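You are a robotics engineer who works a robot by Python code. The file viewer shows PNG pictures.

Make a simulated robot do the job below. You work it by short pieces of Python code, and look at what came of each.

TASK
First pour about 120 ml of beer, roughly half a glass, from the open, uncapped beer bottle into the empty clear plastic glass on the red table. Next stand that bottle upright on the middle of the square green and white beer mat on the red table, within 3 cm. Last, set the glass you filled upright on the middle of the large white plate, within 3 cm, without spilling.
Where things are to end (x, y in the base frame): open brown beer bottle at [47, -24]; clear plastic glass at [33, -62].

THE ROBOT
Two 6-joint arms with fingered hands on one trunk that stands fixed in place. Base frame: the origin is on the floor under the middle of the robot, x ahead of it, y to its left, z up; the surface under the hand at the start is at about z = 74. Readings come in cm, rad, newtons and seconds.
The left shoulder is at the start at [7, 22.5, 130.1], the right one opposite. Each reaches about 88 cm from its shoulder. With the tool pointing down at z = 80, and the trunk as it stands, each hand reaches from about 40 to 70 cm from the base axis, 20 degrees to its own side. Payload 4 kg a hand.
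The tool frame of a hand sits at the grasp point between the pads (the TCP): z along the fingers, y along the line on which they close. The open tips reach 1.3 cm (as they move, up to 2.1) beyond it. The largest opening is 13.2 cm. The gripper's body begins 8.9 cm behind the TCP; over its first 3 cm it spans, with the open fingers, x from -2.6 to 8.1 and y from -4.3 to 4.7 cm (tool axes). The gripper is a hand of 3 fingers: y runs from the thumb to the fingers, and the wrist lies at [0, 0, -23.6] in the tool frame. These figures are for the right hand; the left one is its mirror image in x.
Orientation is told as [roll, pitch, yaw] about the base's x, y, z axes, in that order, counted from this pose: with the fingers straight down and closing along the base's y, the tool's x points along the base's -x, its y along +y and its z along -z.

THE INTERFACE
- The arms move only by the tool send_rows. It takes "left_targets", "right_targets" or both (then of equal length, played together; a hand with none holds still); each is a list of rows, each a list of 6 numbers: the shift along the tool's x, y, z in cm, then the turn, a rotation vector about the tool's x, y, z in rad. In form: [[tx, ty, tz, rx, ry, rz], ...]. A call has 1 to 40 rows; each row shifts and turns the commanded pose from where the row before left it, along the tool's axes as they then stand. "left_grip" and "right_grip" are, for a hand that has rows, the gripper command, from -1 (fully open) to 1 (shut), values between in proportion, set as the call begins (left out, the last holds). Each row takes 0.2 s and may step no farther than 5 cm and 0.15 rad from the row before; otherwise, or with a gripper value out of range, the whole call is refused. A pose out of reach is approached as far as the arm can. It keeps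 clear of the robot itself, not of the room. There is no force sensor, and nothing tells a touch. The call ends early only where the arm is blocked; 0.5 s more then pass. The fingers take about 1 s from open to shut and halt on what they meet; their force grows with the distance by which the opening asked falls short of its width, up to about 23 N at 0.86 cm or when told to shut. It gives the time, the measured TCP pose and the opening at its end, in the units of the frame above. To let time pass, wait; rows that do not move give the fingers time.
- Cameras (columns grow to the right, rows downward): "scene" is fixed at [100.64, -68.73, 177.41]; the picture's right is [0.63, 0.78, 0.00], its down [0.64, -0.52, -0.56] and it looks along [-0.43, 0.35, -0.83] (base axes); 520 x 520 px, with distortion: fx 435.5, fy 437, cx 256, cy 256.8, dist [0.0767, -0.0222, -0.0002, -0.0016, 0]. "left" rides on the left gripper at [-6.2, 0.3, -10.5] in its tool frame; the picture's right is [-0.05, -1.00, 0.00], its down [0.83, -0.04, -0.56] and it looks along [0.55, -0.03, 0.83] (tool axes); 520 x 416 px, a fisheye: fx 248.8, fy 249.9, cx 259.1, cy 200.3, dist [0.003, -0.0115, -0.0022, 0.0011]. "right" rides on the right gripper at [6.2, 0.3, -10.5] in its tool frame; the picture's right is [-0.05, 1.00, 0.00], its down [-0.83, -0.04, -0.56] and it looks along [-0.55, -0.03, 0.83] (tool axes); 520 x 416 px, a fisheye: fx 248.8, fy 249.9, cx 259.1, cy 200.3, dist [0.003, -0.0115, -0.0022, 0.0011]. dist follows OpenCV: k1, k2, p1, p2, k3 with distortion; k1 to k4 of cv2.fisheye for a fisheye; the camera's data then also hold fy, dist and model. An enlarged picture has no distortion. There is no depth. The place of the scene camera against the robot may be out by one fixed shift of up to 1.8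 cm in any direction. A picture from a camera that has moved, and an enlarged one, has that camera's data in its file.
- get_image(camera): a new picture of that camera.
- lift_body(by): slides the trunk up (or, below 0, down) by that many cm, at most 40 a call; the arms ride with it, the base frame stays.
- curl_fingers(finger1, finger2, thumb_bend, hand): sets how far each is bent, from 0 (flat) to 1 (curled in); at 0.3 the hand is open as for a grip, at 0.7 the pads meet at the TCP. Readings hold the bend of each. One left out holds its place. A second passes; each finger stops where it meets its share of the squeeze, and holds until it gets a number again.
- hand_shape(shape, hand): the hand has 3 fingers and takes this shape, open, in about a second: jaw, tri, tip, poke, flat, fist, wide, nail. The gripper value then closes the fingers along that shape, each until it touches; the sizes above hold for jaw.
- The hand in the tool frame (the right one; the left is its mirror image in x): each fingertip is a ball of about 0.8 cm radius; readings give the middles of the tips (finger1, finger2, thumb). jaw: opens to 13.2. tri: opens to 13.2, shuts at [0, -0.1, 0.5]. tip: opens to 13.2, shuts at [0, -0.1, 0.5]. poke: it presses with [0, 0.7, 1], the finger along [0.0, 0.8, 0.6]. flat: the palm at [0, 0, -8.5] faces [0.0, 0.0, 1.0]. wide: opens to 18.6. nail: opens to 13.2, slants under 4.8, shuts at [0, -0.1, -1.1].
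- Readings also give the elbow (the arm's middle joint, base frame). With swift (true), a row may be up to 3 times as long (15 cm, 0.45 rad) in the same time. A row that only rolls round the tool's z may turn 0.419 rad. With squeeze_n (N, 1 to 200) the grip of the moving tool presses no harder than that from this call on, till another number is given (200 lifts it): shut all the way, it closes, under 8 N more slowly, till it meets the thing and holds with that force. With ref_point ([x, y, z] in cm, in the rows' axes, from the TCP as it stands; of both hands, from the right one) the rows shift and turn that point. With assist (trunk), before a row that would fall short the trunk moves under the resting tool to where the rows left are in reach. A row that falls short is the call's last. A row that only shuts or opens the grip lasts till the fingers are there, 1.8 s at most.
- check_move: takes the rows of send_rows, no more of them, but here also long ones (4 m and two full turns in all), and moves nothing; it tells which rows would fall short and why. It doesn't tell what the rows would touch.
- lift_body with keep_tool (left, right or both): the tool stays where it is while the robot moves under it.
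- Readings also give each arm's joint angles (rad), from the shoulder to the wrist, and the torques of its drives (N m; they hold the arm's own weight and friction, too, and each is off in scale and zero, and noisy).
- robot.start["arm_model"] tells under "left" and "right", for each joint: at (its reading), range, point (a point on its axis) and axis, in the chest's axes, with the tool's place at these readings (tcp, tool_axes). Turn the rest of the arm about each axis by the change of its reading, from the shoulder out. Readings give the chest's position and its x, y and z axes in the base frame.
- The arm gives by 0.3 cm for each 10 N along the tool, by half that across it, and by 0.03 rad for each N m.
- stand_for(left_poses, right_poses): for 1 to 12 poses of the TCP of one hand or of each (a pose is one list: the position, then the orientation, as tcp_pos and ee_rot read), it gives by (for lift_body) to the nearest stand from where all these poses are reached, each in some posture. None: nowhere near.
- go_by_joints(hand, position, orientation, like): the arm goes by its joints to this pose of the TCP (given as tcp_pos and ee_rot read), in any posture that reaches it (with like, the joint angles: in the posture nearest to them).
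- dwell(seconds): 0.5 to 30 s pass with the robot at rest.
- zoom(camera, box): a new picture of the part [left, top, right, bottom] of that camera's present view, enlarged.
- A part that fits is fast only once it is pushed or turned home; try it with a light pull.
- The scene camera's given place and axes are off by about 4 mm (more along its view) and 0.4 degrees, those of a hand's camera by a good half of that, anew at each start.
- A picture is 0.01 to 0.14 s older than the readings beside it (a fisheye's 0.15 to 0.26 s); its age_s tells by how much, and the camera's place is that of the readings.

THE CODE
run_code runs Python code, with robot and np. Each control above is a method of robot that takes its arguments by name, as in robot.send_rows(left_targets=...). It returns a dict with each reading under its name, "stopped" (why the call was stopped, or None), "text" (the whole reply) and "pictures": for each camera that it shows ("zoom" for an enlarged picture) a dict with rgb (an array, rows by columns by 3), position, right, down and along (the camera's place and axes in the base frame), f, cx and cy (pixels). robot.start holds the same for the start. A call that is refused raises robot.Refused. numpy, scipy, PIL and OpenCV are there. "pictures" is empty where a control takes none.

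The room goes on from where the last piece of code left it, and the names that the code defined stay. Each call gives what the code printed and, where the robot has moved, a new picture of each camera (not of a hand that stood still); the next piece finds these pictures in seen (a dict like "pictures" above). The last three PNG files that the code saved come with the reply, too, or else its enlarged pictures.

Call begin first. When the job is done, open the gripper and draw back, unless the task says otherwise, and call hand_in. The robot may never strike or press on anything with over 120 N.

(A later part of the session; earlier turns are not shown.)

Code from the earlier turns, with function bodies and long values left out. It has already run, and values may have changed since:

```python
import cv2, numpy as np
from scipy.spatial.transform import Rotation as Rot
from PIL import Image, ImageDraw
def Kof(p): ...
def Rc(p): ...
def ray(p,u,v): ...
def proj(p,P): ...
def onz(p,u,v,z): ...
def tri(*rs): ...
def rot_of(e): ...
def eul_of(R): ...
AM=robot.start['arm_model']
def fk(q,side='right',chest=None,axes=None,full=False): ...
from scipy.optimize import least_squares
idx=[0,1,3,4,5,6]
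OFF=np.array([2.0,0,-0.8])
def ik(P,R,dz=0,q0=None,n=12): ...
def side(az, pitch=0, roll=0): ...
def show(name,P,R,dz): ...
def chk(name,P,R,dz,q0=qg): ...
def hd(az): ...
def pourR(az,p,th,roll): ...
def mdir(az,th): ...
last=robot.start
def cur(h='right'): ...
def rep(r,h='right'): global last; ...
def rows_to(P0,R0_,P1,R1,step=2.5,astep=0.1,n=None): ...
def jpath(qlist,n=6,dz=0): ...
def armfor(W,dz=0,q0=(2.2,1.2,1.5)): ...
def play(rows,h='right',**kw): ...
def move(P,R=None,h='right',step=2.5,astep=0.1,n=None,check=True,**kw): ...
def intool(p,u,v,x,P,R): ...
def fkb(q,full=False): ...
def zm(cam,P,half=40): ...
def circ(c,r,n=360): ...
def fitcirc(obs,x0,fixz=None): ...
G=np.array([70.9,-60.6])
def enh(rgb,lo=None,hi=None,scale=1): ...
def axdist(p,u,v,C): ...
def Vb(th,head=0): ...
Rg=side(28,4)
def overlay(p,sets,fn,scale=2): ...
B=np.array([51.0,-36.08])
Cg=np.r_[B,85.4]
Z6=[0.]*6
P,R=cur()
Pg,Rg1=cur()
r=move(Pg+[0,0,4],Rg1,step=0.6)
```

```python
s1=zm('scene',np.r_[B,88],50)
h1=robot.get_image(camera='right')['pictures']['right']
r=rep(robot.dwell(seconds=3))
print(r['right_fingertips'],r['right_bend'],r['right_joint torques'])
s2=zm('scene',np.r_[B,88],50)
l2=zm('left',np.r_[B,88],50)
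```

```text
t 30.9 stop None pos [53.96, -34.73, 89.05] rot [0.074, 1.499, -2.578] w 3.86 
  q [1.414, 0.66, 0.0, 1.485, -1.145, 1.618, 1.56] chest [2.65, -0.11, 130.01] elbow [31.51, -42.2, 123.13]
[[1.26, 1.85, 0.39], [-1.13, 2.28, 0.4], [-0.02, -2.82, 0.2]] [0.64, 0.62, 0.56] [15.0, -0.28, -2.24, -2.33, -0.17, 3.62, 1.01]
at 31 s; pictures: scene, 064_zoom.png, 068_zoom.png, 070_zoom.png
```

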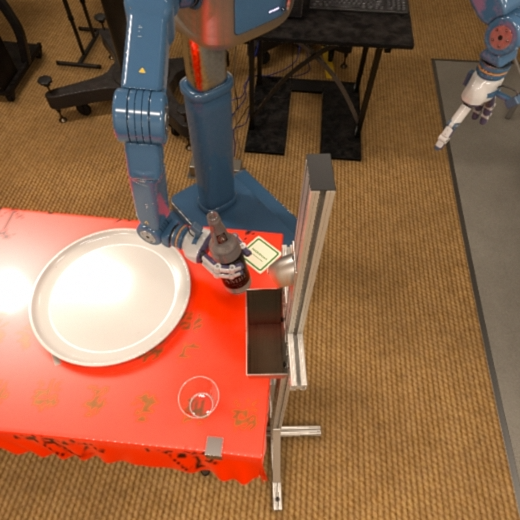

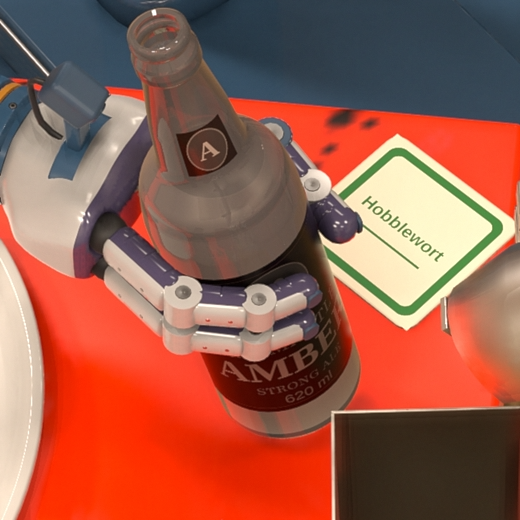

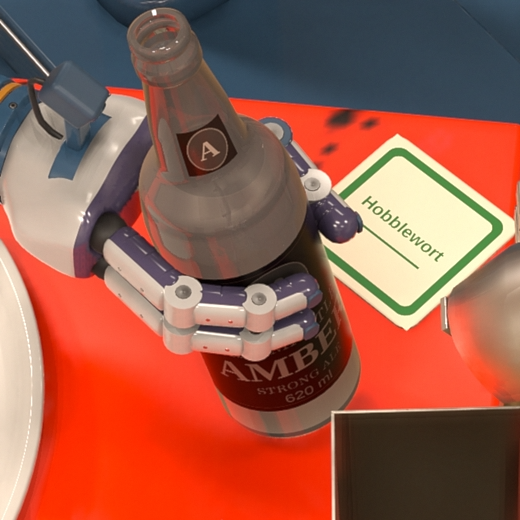

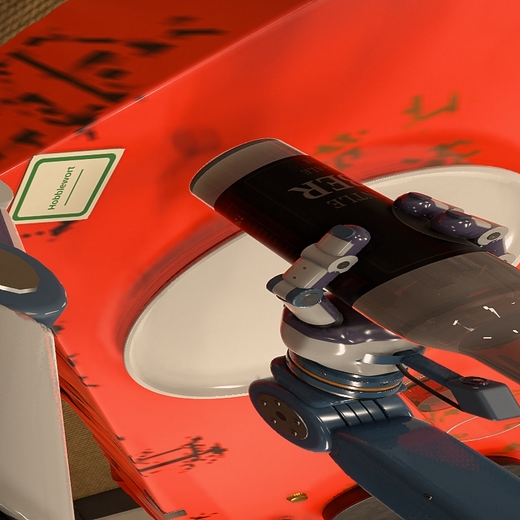

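```python
poly=np.array([(0,0),(3.2,0),(3.55,.25),(3.66,.7),(3.66,14),(3.55,15.5),(3.4,16.5),(3.1,17.5),(2.45,18.5),(2.0,19.4),(1.75,21.5),(1.42,23.7),(1.5,24.6),(1.5,25.2),(1.33,26.4),(1.1,26.8),(0,26.8)],float)
def sdf(X,base,ax):
    w=X-base;h=w@ax;r=np.linalg.norm(w-np.outer(h,ax),axis=1);Q=np.c_[r,h]
    a=poly[:-1];e=poly[1:]-a
    t=np.clip(((Q[:,None]-a)*e).sum(2)/(e*e).sum(1),0,1)
    d=np.linalg.norm(Q[:,None]-a-t[...,None]*e,axis=2).min(1)
    ins=(h>0)&(h<26.8)&(r<np.interp(h,poly[1:-1,1],poly[1:-1,0]))
    return np.where(ins,-d,d)
def fitbottle(obs,base0,ax0):
    ax0=np.array(ax0,float);ax0/=np.linalg.norm(ax0);e1=np.cross(ax0,[.3,.5,.1]);e1/=np.linalg.norm(e1);e2=np.cross(ax0,e1)
    rays=[ray(p,u,v) for p,pts in obs for u,v in pts]
    def un(x):
        a=ax0+x[3]*e1+x[4]*e2;return x[:3],a/np.linalg.norm(a)
    def f(x):
        b,a=un(x);res=[]
        for o,d in rays:
            t0=(b+13*a-o)@d;t=np.arange(max(t0-17,.3),t0+17,.08)
            res.append(sdf(o+np.outer(t,d),b,a).min())
        return res
    s=least_squares(f,np.r_[base0,0,0],diff_step=None,x_scale=[1,1,1,.05,.05],loss='soft_l1',f_scale=.15)
    print('res',s.fun.round(2));return un(s.x)
def bottle_rings(base,ax,n=60):
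    e1=np.cross(ax,[.3,.5,.1]);e1/=np.linalg.norm(e1);e2=np.cross(ax,e1);t=np.linspace(0,2*np.pi,n)
    return np.vstack([base+h*ax+r*(np.outer(np.cos(t),e1)+np.outer(np.sin(t),e2)) for r,h in poly[[3,4,7,9,11,14]]])
obs=[(s2,[(128,35),(158,9),(190,28),(139,180),(150,228),(305,185),(207,375),(360,370),(290,437),(245,424),(143,110),(232,105)]),
     (l2,[(190,187),(225,152),(272,138),(330,167),(380,197),(215,212),(270,255),(400,340)]),
     (h1,[(96,150),(425,145),(127,58),(390,48),(150,283),(385,268)])]
base,ax=fitbottle(obs,[53,-35,77.5],[-.15,-.08,1])
P,R=cur();print('base',base,'ax',ax,'tilt',np.degrees(np.arccos(ax[2])))
bt=R.T@(base-P);at=R.T@ax;print('tool',bt,at)
overlay(s2,[(bottle_rings(base,ax),'lime')],'a.png',1);overlay(l2,[(bottle_rings(base,ax),'lime')],'b.png',1);overlay(h1,[(bottle_rings(base,ax,150),'lime')],'c.png',1)
rngL=np.array(AM['left']['range'])
def chkL(P,R,dz,q0):
    ch=np.array(robot.start['chest position'])+[0,0,dz]
    def f(x):
        q=np.zeros(7);q[idx]=x;p,r=fk(q,'left',chest=ch);return np.r_[(p+OFF-P)/10,Rot.from_matrix(r@R.T).as_rotvec()]
    s=least_squares(f,np.array(q0)[idx],bounds=(rngL[idx,0],rngL[idx,1]));q=np.zeros(7);q[idx]=s.x
    print(q.round(2),round(s.cost,4),fk(q,'left',chest=ch,full=True)[2][[3,5]].round(0).tolist());return q
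qL=np.array(last['left_joint angles'])
for dz in [0,-13]:
  for az in [-45,-65]:
    for PL in [(56,-3,95+dz),(60,-3,92+dz),(55,0,92+dz)]:
        chkL(np.array(PL),side(az,40,0),dz,qL)
```

```text
res [-0.01  0.11  0.08  0.22 -0.04  0.14  0.27 -0.29 -0.32 -0.22  0.12  0.12  0.16  0.39  0.41  0.19  0.09 -0.01  0.13 -0.15  0.1   0.16 -0.12  0.01  0.03  0.09]
base [ 52.577 -35.449  77.597] ax [-0.177 -0.107  0.978] tilt 11.971042811764276
tool [-11.535  -0.077  -0.736] [ 0.961  0.017 -0.277]
[ 2.03 -0.4   0.    1.89  2.43 -0.95  1.92] 0.01 [[35.0, 10.0, 141.0], [43.0, 13.0, 110.0]]
[ 1.94 -0.4   0.    1.72  2.51 -0.8   1.89] 0.0009 [[36.0, 10.0, 138.0], [46.0, 11.0, 108.0]]
[ 1.98 -0.4   0.    1.94  2.59 -0.95  1.77] 0.0003 [[36.0, 10.0, 139.0], [40.0, 13.0, 108.0]]
[ 2.03 -0.33  0.    1.8   2.1  -0.86  1.91] 0.0 [[36.0, 12.0, 141.0], [46.0, 13.0, 111.0]]
[ 1.9  -0.26  0.    1.57  1.98 -0.78  1.99] 0.0 [[38.0, 14.0, 137.0], [50.0, 13.0, 108.0]]
[ 1.95 -0.22  0.    1.8   2.08 -0.86  1.79] 0.0 [[37.0, 16.0, 139.0], [45.0, 16.0, 108.0]]
[ 2.03 -0.4   0.    1.89  2.43 -0.95  1.92] 0.01 [[35.0, 10.0, 128.0], [43.0, 13.0, 97.0]]
[ 1.94 -0.4   0.    1.72  2.51 -0.8   1.89] 0.0009 [[36.0, 10.0, 125.0], [46.0, 11.0, 95.0]]
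[ 1.98 -0.4   0.    1.94  2.59 -0.95  1.77] 0.0003 [[36.0, 10.0, 126.0], [40.0, 13.0, 95.0]]
[ 2.03 -0.33  0.    1.8   2.1  -0.86  1.91] 0.0 [[36.0, 12.0, 128.0], [46.0, 13.0, 98.0]]
[ 1.9  -0.26  0.    1.57  1.98 -0.78  1.99] 0.0 [[38.0, 14.0, 124.0], [50.0, 13.0, 95.0]]
[ 1.95 -0.22  0.    1.8   2.08 -0.86  1.79] 0.0 [[37.0, 16.0, 126.0], [45.0, 16.0, 95.0]]
at 31 s; pictures: a.png, b.png, c.png
```

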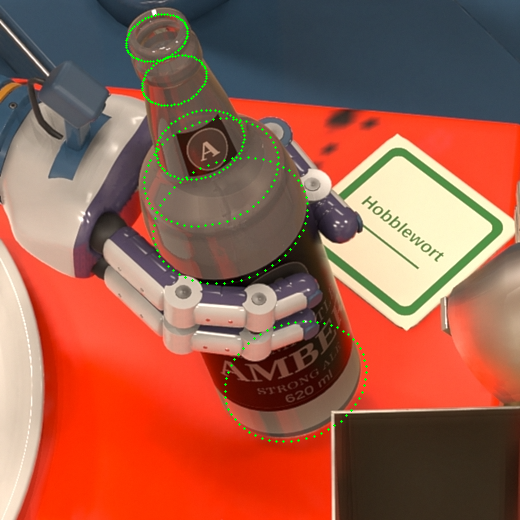

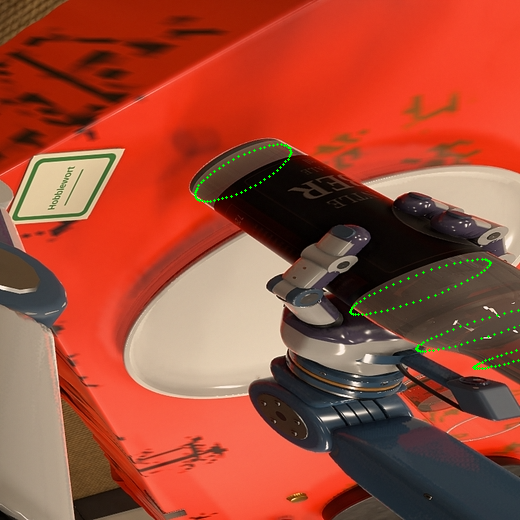

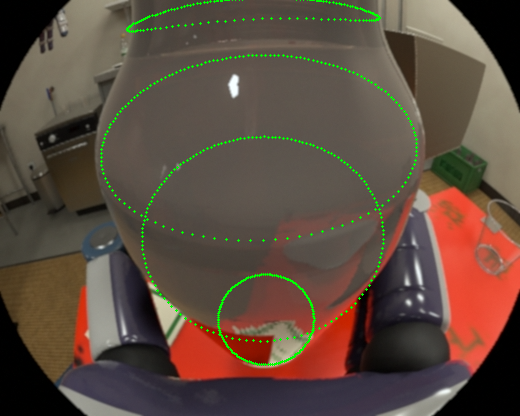

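```python
def setrel(bt_,at_):
    global bt,at,Rrel,mt
    bt=np.array(bt_);at=np.array(at_)/np.linalg.norm(at_);mt=bt+26.8*at
    zb_=np.array([0,0,1.])-at*at[2];zb_/=np.linalg.norm(zb_);Rrel=np.c_[at,np.cross(zb_,at),zb_].T
setrel(bt,[0.961,0.01,-0.277])
def bpose(pt,h,az,th=0,phi=0):
    # pose of the TCP such that the point at height h on the bottle's axis is at pt
    Rb=Rot.from_rotvec(-hd(az)*np.radians(th)).as_matrix()@side(az,0)@Rot.from_rotvec([np.radians(phi),0,0]).as_matrix()
    R=Rb@Rrel;return np.array(pt,float)-R@(bt+h*at),R
def bnow():
    P,R=cur();return P+R@bt,R@at,P+R@mt
r=move(*bpose([50.6,-36.6,80],0,22),step=0.6,astep=0.03)
print(bnow(),r['right_fingertips'])
qL2=chkL(np.array([56,-2,96.]),side(-62,40,0),0,qL)
for s in np.linspace(0,1,7):
    P,R=fk(qL+(qL2-qL)*s,'left');print((P+OFF).round(0),R[:,2].round(2))
```

```text
t 33.0 stop None pos [54.14, -35.16, 91.0] rot [0.018, 1.292, -2.738] w 3.86 
  q [1.698, 0.815, 0.0, 1.77, -1.15, 1.267, 1.412] chest [2.63, -0.11, 130.01] elbow [29.39, -45.96, 130.05]
(array([ 50.536, -36.601,  80.112]), array([ 0.   , -0.005,  1.   ]), array([ 50.54 , -36.745, 106.912])) [[1.26, 1.85, 0.39], [-1.13, 2.28, 0.4], [-0.02, -2.82, 0.2]]
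[ 2.07 -0.33  0.    1.85  2.15 -0.87  1.9 ] 0.0 [[35.0, 12.0, 142.0], [46.0, 14.0, 112.0]]
[ 66.  22. 107.] [ 0.02  0.   -1.  ]
[ 62.  14. 103.] [-0.07 -0.25 -0.96]
[ 59.   7. 102.] [-0.1  -0.47 -0.88]
[ 57.   1. 101.] [-0.06 -0.63 -0.77]
[ 56.  -2. 100.] [ 0.05 -0.73 -0.68]
[56. -3. 98.] [ 0.2  -0.74 -0.64]
[56. -2. 96.] [ 0.36 -0.68 -0.64]
at 33 s; pictures: scene, right
```

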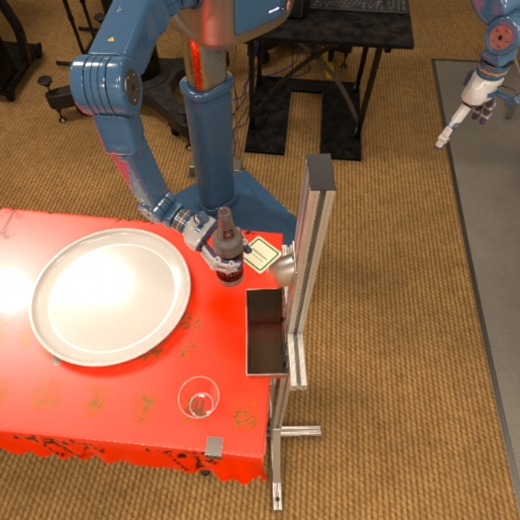

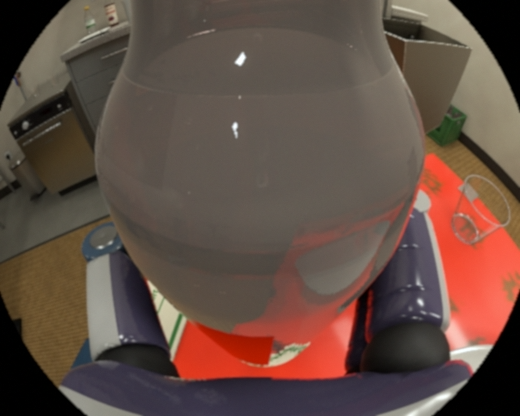

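```python
RL=side(-62,40,0)
r=rep(robot.go_by_joints(hand='left',position=[56,-1,97.],orientation=[float(x) for x in eul_of(RL)],like=[float(x) for x in qL2]),'left')
print(r['right_tcp_pos'],r['right_fingertips'])
def upview(z,fn,scale=1):
    im=Image.fromarray(z['rgb'][::-1,::-1]);im=im.resize((int(im.width*scale),int(im.height*scale)),Image.BICUBIC);im.save(fn)
b_,a_,m_=bnow()
l3=zm('left',b_+13*a_,95);s3=zm('scene',b_+13*a_,50);h3=robot.get_image(camera='right')['pictures']['right']
overlay(l3,[(bottle_rings(b_,a_),'lime')],'a.png',2);overlay(s3,[(bottle_rings(b_,a_),'lime')],'b.png',2)
```

```text
t 35.9 stop None pos [56.23, -1.11, 96.82] rot [-0.001, 0.872, 2.057] w 13.21 
  q [2.1, -0.293, 0.0, 1.869, 2.126, -0.869, 1.883] chest [2.63, -0.13, 130.01] elbow [35.1, 13.49, 143.16]
[54.15, -35.16, 90.99] [[1.17, 1.93, 0.38], [-1.13, 2.28, 0.4], [-0.02, -2.82, 0.2]]
at 36 s; pictures: scene, left, a.png, b.png
```

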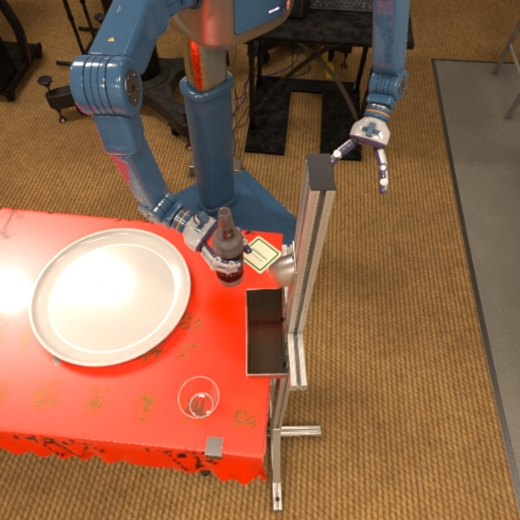

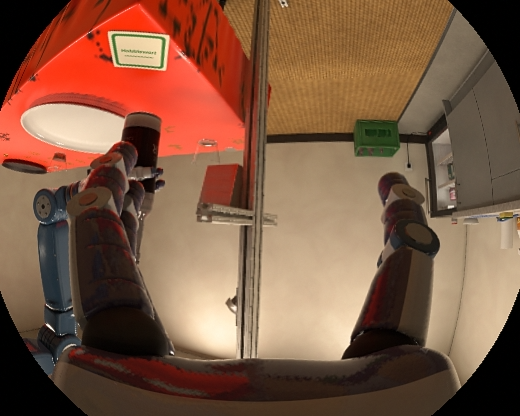

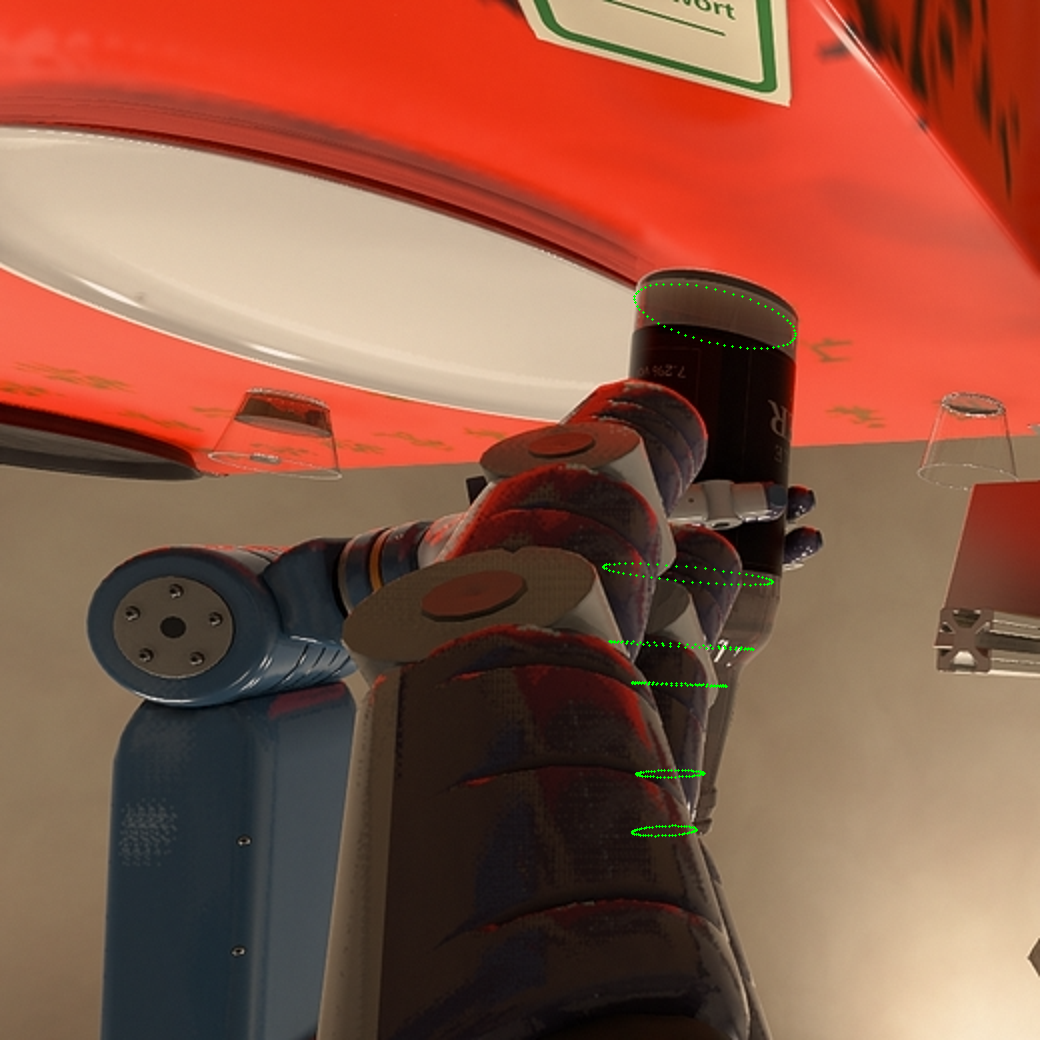

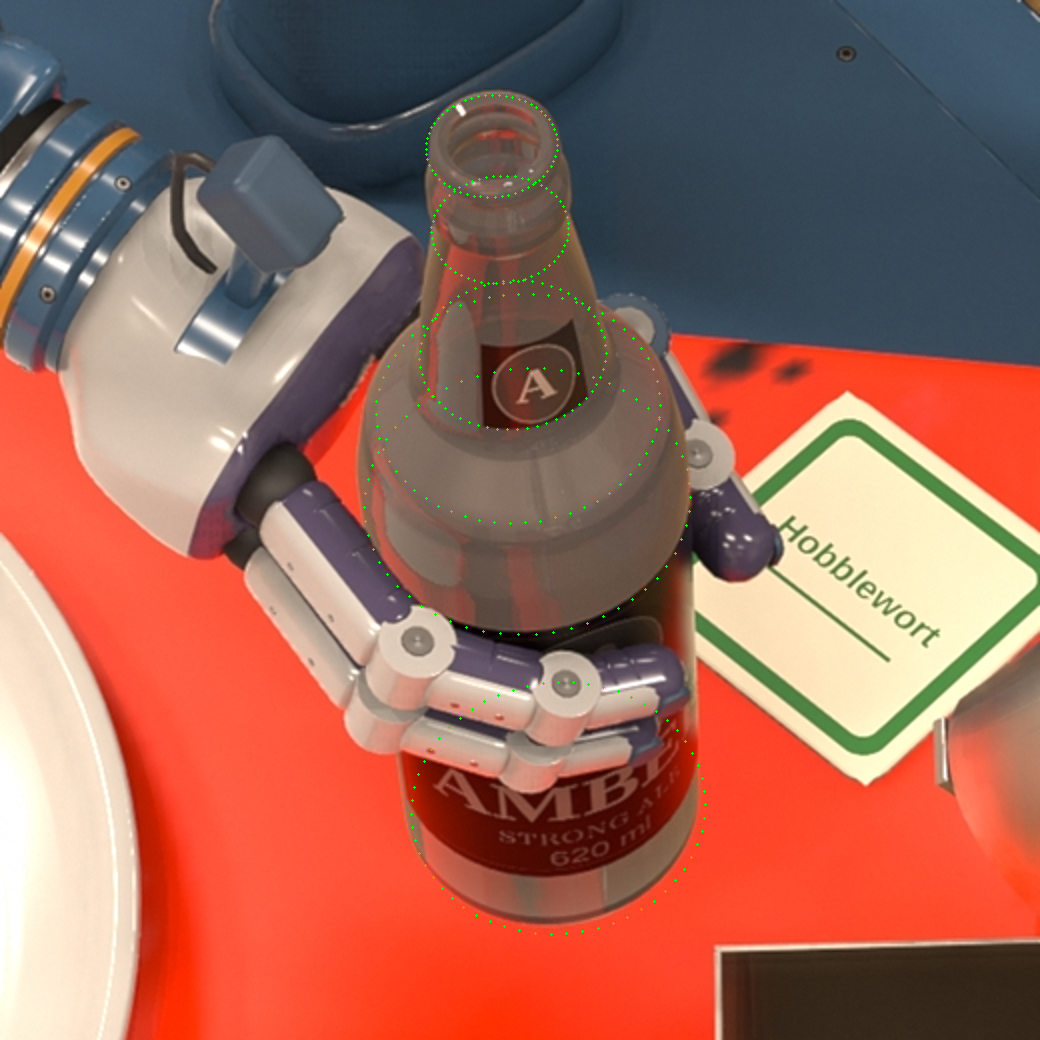

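```python
r=move(*bpose([49,-48,81.5],0,5),step=1.5,astep=0.05)
if r: r=move(*bpose([53,-63,81.5],0,-25),step=1.5,astep=0.05)
if r:
    print(bnow(),r['right_fingertips'])
    r=rep(robot.lift_body(by=-11,keep_tool='right'))
    print(r['left_tcp_pos'],r['text'][:200])
    r=move(cur('left')[0]+[-2,-1,-1],side(-76,40,0),h='left')
```

```text
t 38.7 stop None pos [52.88, -47.65, 92.47] rot [0.063, 1.288, -2.993] w 3.76 
  q [1.831, 1.131, 0.0, 1.742, -1.14, 1.115, 1.395] chest [2.63, -0.16, 130.01] elbow [20.9, -51.69, 130.43]
t 41.7 stop None pos [56.61, -64.44, 92.08] rot [0.05, 1.287, 2.757] w 3.7 
  q [1.716, 0.965, 0.0, 1.445, -0.538, 1.065, 1.566] chest [2.54, -0.21, 130.03] elbow [25.8, -48.85, 130.02]
(array([ 53.008, -62.86 ,  81.211]), array([0.004, 0.002, 1.   ]), array([ 53.122, -62.794, 108.011])) [[1.04, 1.81, 0.34], [-1.2, 2.11, 0.44], [-0.05, -2.97, 0.24]]
t 44.3 stop None pos [57.79, -63.38, 91.6] rot [0.012, 1.315, 2.718] w 3.62 
  q [2.45, 1.515, 0.0, 1.7, -0.59, 0.695, 0.827] chest [2.49, -0.11, 119.26] elbow [10.45, -54.71, 118.71]
[56.33, -0.93, 85.8] clock: 44.3
left_tcp_pos: [56.33, -0.93, 85.8]
left_ee_rot: [-0.001, 0.869, 2.059]
left_grip_width: 13.21
left_shape: jaw
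left_bend: [0.3, 0.3, 0.3]
left_fingertips: [[-1.21, 7.43, 0.42], [1.18, 7.4, 
t 45.8 stop None pos [54.16, -2.08, 84.94] rot [0.002, 0.873, 1.818] w 13.21 
  q [2.039, -0.239, 0.0, 1.765, 1.824, -0.885, 1.915] chest [2.43, -0.12, 119.27] elbow [36.38, 14.81, 130.87]
at 46 s; pictures: scene, right, left
```

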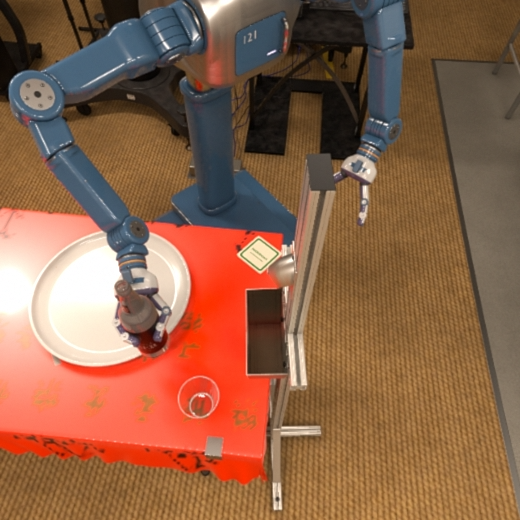

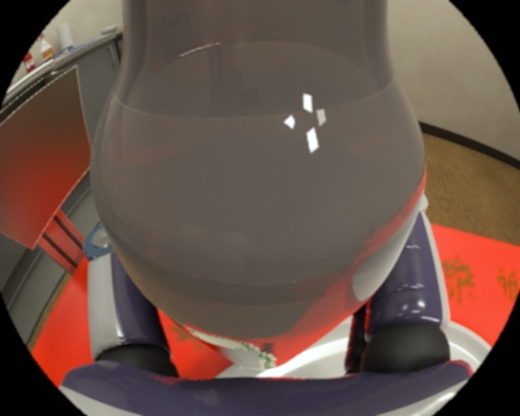

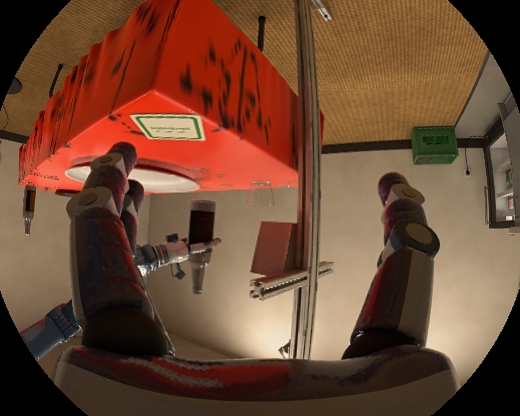

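```python
b_,a_,m_=bnow();print(b_,a_,m_,last['right_fingertips'],last['right_bend'])
l4=zm('left',b_+13*a_,52);s4=zm('scene',b_+13*a_,45);h4=robot.get_image(camera='right')['pictures']['right']
overlay(l4,[(bottle_rings(b_,a_),'lime')],'a.png',2);overlay(s4,[(bottle_rings(b_,a_),'lime')],'b.png',2);overlay(h4,[(bottle_rings(b_,a_,150),'lime')],'c.png',2)
```

```text
[ 54.438 -61.812  80.75 ] [-0.025  0.003  1.   ] [ 53.766 -61.744 107.541] [[1.16, 1.71, 0.3], [-1.35, 1.85, 0.29], [-0.05, -2.78, 0.18]] [0.65, 0.65, 0.57]
at 46 s; pictures: a.png, b.png, c.png
```

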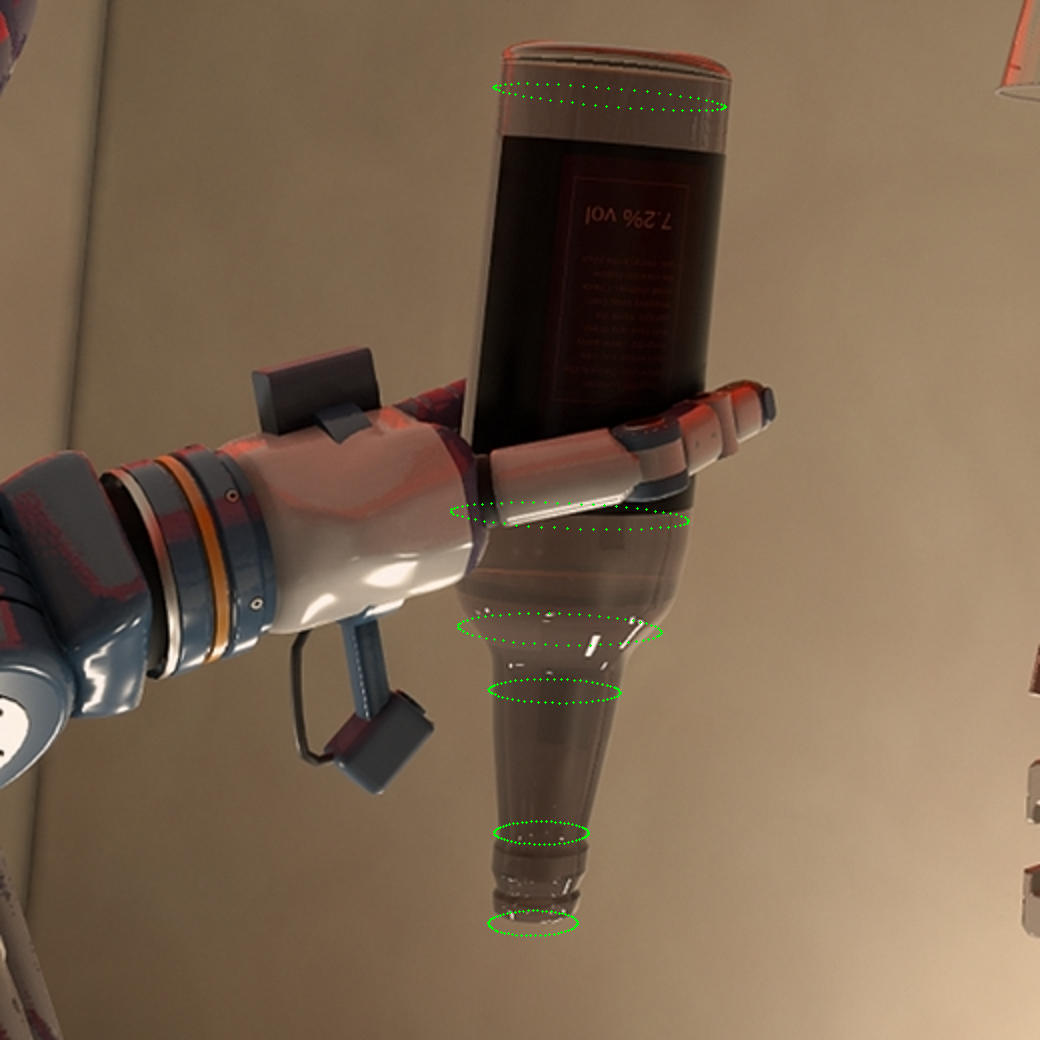

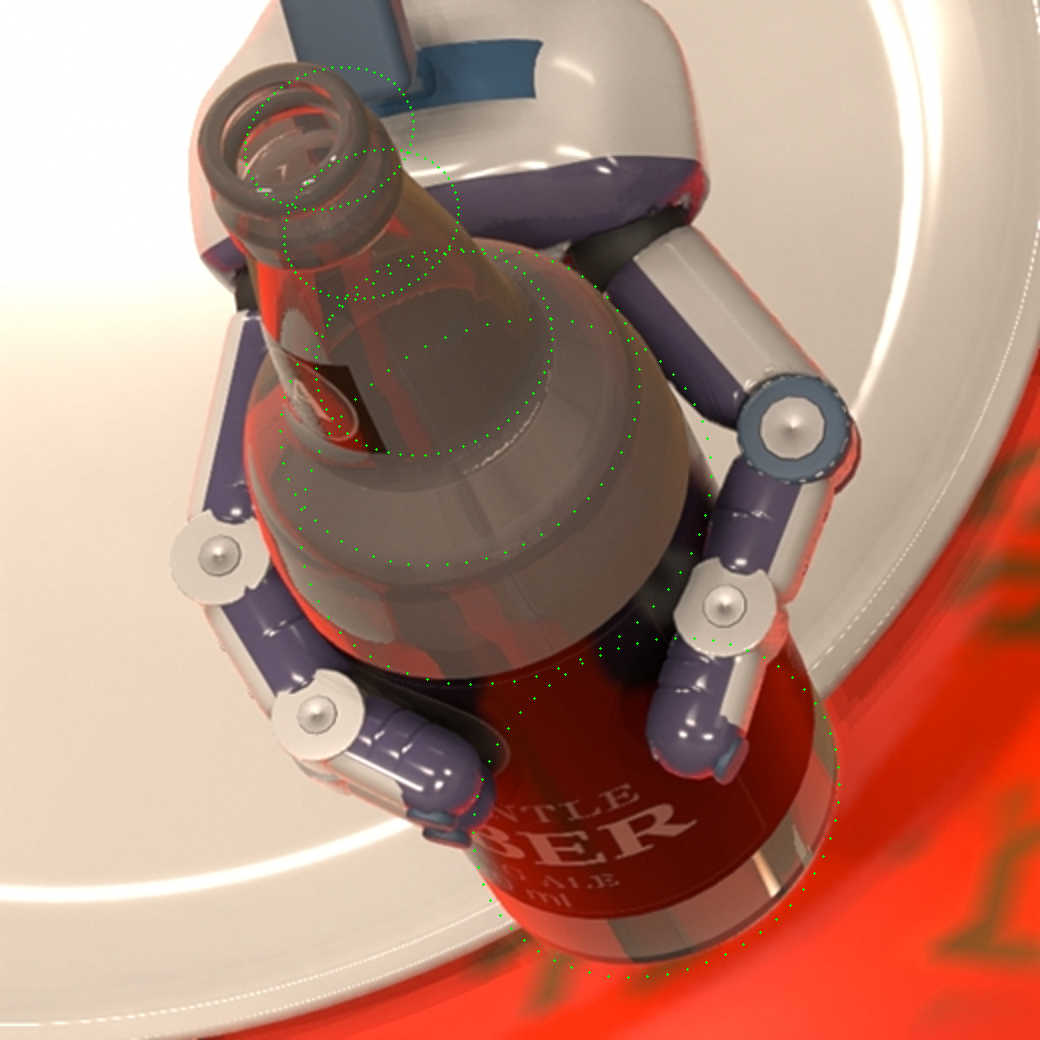

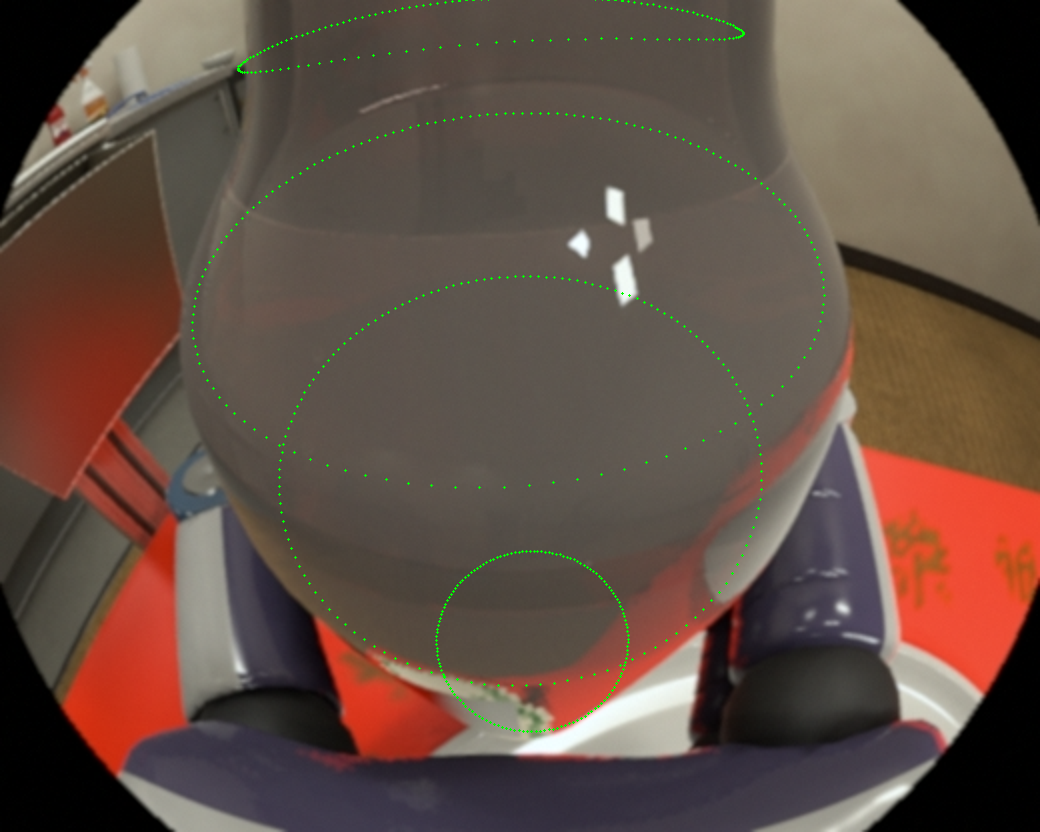

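```python
def H(pts): return [((u-0.5)/2,(v-0.5)/2) for u,v in pts]
obs=[(l4,H([(502,60),(732,85),(620,46),(478,330),(710,330),(690,520),(497,750),(606,750),(493,860),(588,860),(535,924)])),
     (s4,H([(198,150),(280,63),(350,85),(245,450),(505,240),(838,765),(650,963),(520,915),(410,178)])),
     (h4,H([(181,330),(851,300),(246,60),(776,50),(300,600),(760,555)]))]
base,ax=fitbottle(obs,b_,a_);P,R=cur();print(R.T@(base-P),R.T@ax,R.T@(base+26.8*ax-P),mt)
setrel(R.T@(base-P),R.T@ax)
AZ=-42;LEFT=mdir(AZ,90)
for dz in [-11,-14]:
  q=np.array(last['right_joint angles'])
  for th,back,zm_,phi in [(0,17,106,0),(20,12,104.5,4),(40,5,99.5,8),(55,2,94.5,10),(70,2,89,12),(78,2,86.8,12),(85,2,86,12)]:
    P,R=bpose(np.r_[G,zm_]-back*LEFT,26.8,AZ,th,phi);q=chk('th%d'%th,P,R,dz,q);print('   ',P.round(1),'base',(P+R@bt).round(1),'wrist',(P-23.6*R[:,2]).round(1))
```

```text
res [ 0.25  0.36  0.7  -0.31  0.18  0.1  -0.27  0.04 -0.21  0.09 -0.44  0.32  0.31  0.02  0.41  0.25 -0.25 -0.14  0.01 -0.22  0.25  0.13  0.16  0.04  0.27  0.07]
[-11.591  -0.364  -0.881] [ 0.963  0.038 -0.266] [14.219  0.654 -8.023] [14.215  0.191 -8.158]
th0 dz -11 [ 1.84  0.91  0.    1.14 -0.15  0.68  1.41] elbow [ 27. -48. 121.] err 0.0 0.00
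    [ 62.5 -75.8  90.1] base [ 59.5 -73.2  79.2] wrist [ 45.6 -60.6  96.4]
th20 dz -11 [ 1.81  0.89  0.    1.13 -0.09  0.68  1.03] elbow [ 28. -48. 121.] err 0.0 0.00
    [ 62.4 -75.9  89.5] base [ 56.7 -76.3  79.3] wrist [ 46.  -60.2  95.9]
th40 dz -11 [1.7  0.78 0.   1.07 0.08 0.68 0.66] elbow [ 30. -45. 119.] err 0.0 0.00
    [ 64.  -74.1  86.9] base [ 56.  -77.1  79. ] wrist [ 48.3 -57.9  93.8]
th55 dz -11 [1.6  0.72 0.   0.98 0.23 0.68 0.37] elbow [ 31. -44. 117.] err 0.0 0.00
    [ 64.  -74.   84.8] base [ 54.9 -78.4  79.1] wrist [ 49.3 -56.9  91.6]
th70 dz -11 [1.49 0.69 0.   0.89 0.34 0.67 0.1 ] elbow [ 32. -43. 114.] err 0.0 0.00
    [ 62.6 -75.5  82.7] base [ 52.7 -80.8  79.8] wrist [ 49.  -57.4  89.3]
th78 dz -11 [ 1.45  0.68  0.    0.85  0.4   0.7  -0.06] elbow [ 32. -43. 113.] err 0.0 0.00
    [ 62.2 -76.   82.6] base [ 52.  -81.6  81.2] wrist [ 49.1 -57.3  88.5]
th85 dz -11 [ 1.47  0.68  0.    0.87  0.44  0.74 -0.21] elbow [ 32. -43. 114.] err 0.0 0.00
    [ 61.9 -76.3  83.7] base [ 51.7 -81.9  83.7] wrist [ 49.3 -57.1  89. ]
th0 dz -14 [ 1.98  0.97  0.    1.21 -0.15  0.66  1.28] elbow [ 25. -49. 120.] err 0.0 0.00
    [ 62.5 -75.8  90.1] base [ 59.5 -73.2  79.2] wrist [ 45.6 -60.6  96.4]
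th20 dz -14 [ 1.95  0.95  0.    1.2  -0.09  0.67  0.91] elbow [ 26. -49. 120.] err 0.0 0.00
    [ 62.4 -75.9  89.5] base [ 56.7 -76.3  79.3] wrist [ 46.  -60.2  95.9]
th40 dz -14 [1.83 0.83 0.   1.15 0.07 0.68 0.56] elbow [ 29. -46. 119.] err 0.0 0.00
    [ 64.  -74.1  86.9] base [ 56.  -77.1  79. ] wrist [ 48.3 -57.9  93.8]
th55 dz -14 [1.73 0.76 0.   1.08 0.21 0.7  0.3 ] elbow [ 31. -45. 117.] err 0.0 0.00
    [ 64.  -74.   84.8] base [ 54.9 -78.4  79.1] wrist [ 49.3 -56.9  91.6]
th70 dz -14 [1.63 0.74 0.   1.   0.29 0.7  0.04] elbow [ 31. -44. 114.] err 0.0 0.00
    [ 62.6 -75.5  82.7] base [ 52.7 -80.8  79.8] wrist [ 49.  -57.4  89.3]
th78 dz -14 [ 1.59  0.72  0.    0.97  0.35  0.73 -0.11] elbow [ 31. -44. 114.] err 0.0 0.00
    [ 62.2 -76.   82.6] base [ 52.  -81.6  81.2] wrist [ 49.1 -57.3  88.5]
th85 dz -14 [ 1.61  0.73  0.    0.99  0.38  0.77 -0.26] elbow [ 31. -44. 114.] err 0.0 0.00
    [ 61.9 -76.3  83.7] base [ 51.7 -81.9  83.7] wrist [ 49.3 -57.1  89. ]
at 46 s; pictures: none, as the robot has not moved
```

```python
def pour_to(th,back,zm_,phi,lat=0,step=0.8,astep=0.03,n=None,**kw):
    P,R=bpose(np.r_[G,zm_]-back*LEFT+lat*hd(AZ),26.8,AZ,th,phi)
    r=move(P,R,step=step,astep=astep,n=n,**kw)
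    if r:
        b_,a_,m_=bnow();print('  tilt %.1f'%np.degrees(np.arccos(a_[2])),'mouth',m_.round(1),'base',b_.round(1),r['right_fingertips'])
    return r
r=pour_to(0,18,106.5,0,step=1.0,astep=0.03)
if r: r=pour_to(20,12,104.5,4)
if r: r=pour_to(35,7,101,7)
def views(tag='',hs=52):
    global l5,s5,h5
    b_,a_,m_=bnow()
    l5=zm('left',(b_+m_)/2*.5+np.r_[G,84]*.5,hs);s5=zm('scene',(b_+m_)/2*.7+np.r_[G,81]*.3,80);h5=robot.get_image(camera='right')['pictures']['right']
    gl=[(circ(np.r_[G,81.2],4.31,60),'cyan')]
    overlay(l5,[(bottle_rings(b_,a_),'lime')]+gl,'a.png',2);Image.open('a.png').rotate(180).save('a.png')
    overlay(s5,[(bottle_rings(b_,a_),'lime')]+gl,'b.png',2)
views()
```

```text
t 49.7 stop None pos [60.71, -77.85, 90.85] rot [0.189, 1.274, 2.604] w 3.6 
  q [1.904, 0.988, 0.0, 1.159, -0.225, 0.653, 1.375] chest [2.44, -0.15, 119.26] elbow [24.96, -49.32, 122.05]
  tilt 1.6 mouth [ 58.2 -75.3 106.8] base [ 57.4 -75.3  80. ] [[1.16, 1.71, 0.3], [-1.12, 1.85, 0.32], [0.01, -2.7, 0.16]]
t 52.5 stop None pos [62.29, -75.72, 89.6] rot [0.933, 1.089, -2.915] w 3.6 
  q [1.824, 0.89, 0.0, 1.145, -0.089, 0.703, 1.035] chest [2.45, -0.13, 119.26] elbow [27.55, -47.81, 121.7]
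  tilt 19.8 mouth [ 62.8 -69.4 104.7] base [ 56.6 -76.1  79.4] [[1.25, 1.57, 0.24], [-1.21, 1.72, 0.24], [0.01, -2.7, 0.16]]
t 55.0 stop None pos [63.51, -74.91, 87.88] rot [1.127, 0.847, -2.708] w 3.55 
  q [1.731, 0.81, 0.0, 1.082, 0.03, 0.698, 0.775] chest [2.45, -0.14, 119.26] elbow [29.32, -45.92, 120.12]
  tilt 34.9 mouth [ 66.4 -65.9 101.2] base [ 56.1 -77.3  79.2] [[1.25, 1.57, 0.24], [-1.21, 1.72, 0.24], [0.01, -2.7, 0.16]]
at 55 s; pictures: scene, right, a.png, b.png
```

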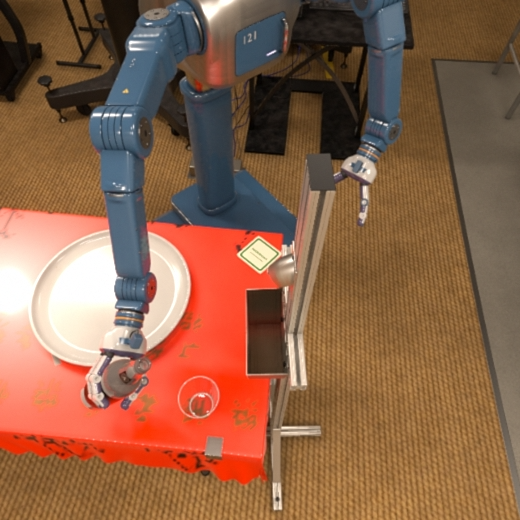

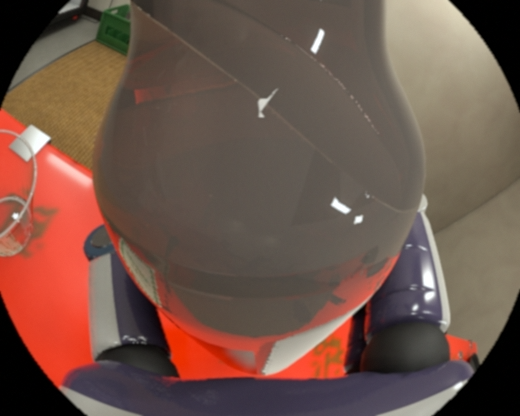

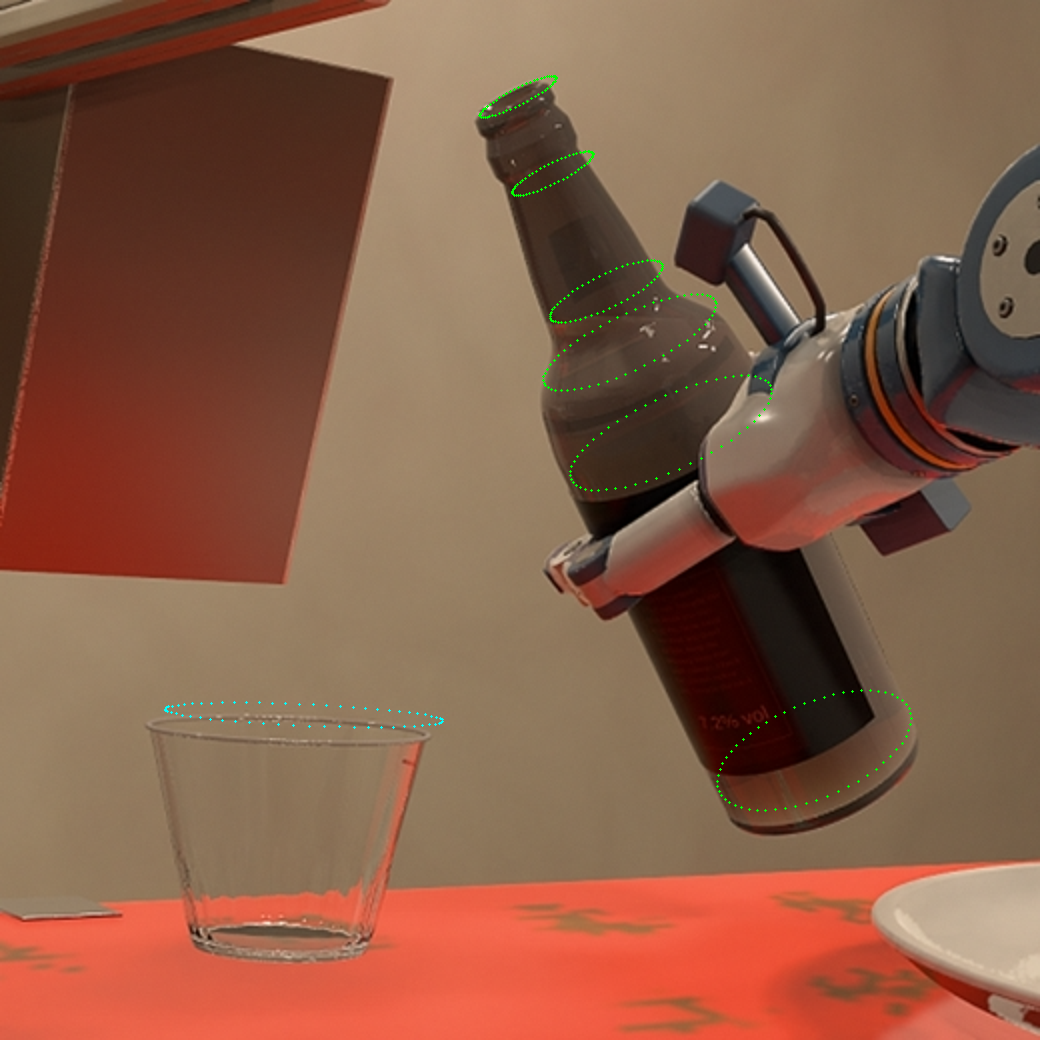

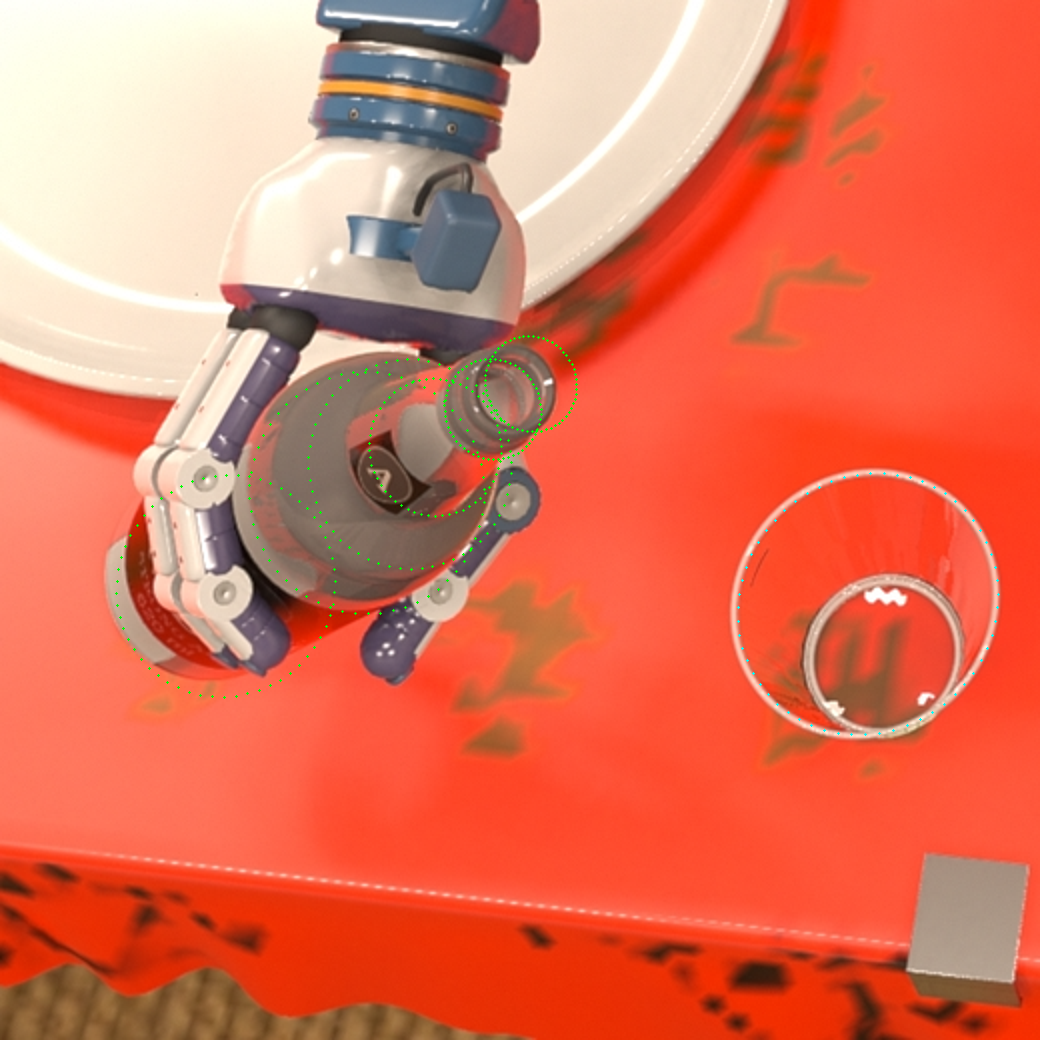

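```python
r=pour_to(45,3.5,98,9)
if r: r=pour_to(55,2,94.5,10)
views()
```

```text
t 56.9 stop None pos [64.25, -73.68, 86.09] rot [1.175, 0.673, -2.644] w 3.54 
  q [1.676, 0.75, 0.0, 1.049, 0.134, 0.689, 0.576] chest [2.47, -0.12, 119.26] elbow [30.94, -44.59, 118.79]
  tilt 44.9 mouth [ 68.6 -63.2  97.8] base [ 55.8 -77.2  78.9] [[1.25, 1.57, 0.24], [-1.21, 1.72, 0.24], [0.01, -2.7, 0.16]]
t 58.6 stop None pos [63.84, -73.93, 84.82] rot [1.236, 0.501, -2.598] w 3.51 
  q [1.6, 0.712, 0.0, 0.986, 0.229, 0.7, 0.389] chest [2.45, -0.15, 119.26] elbow [31.44, -43.55, 116.97]
  tilt 55.2 mouth [ 69.4 -62.   94.5] base [ 54.7 -78.4  79.2] [[1.25, 1.57, 0.24], [-1.21, 1.72, 0.24], [0.01, -2.7, 0.16]]
at 59 s; pictures: scene, right, a.png, b.png
```

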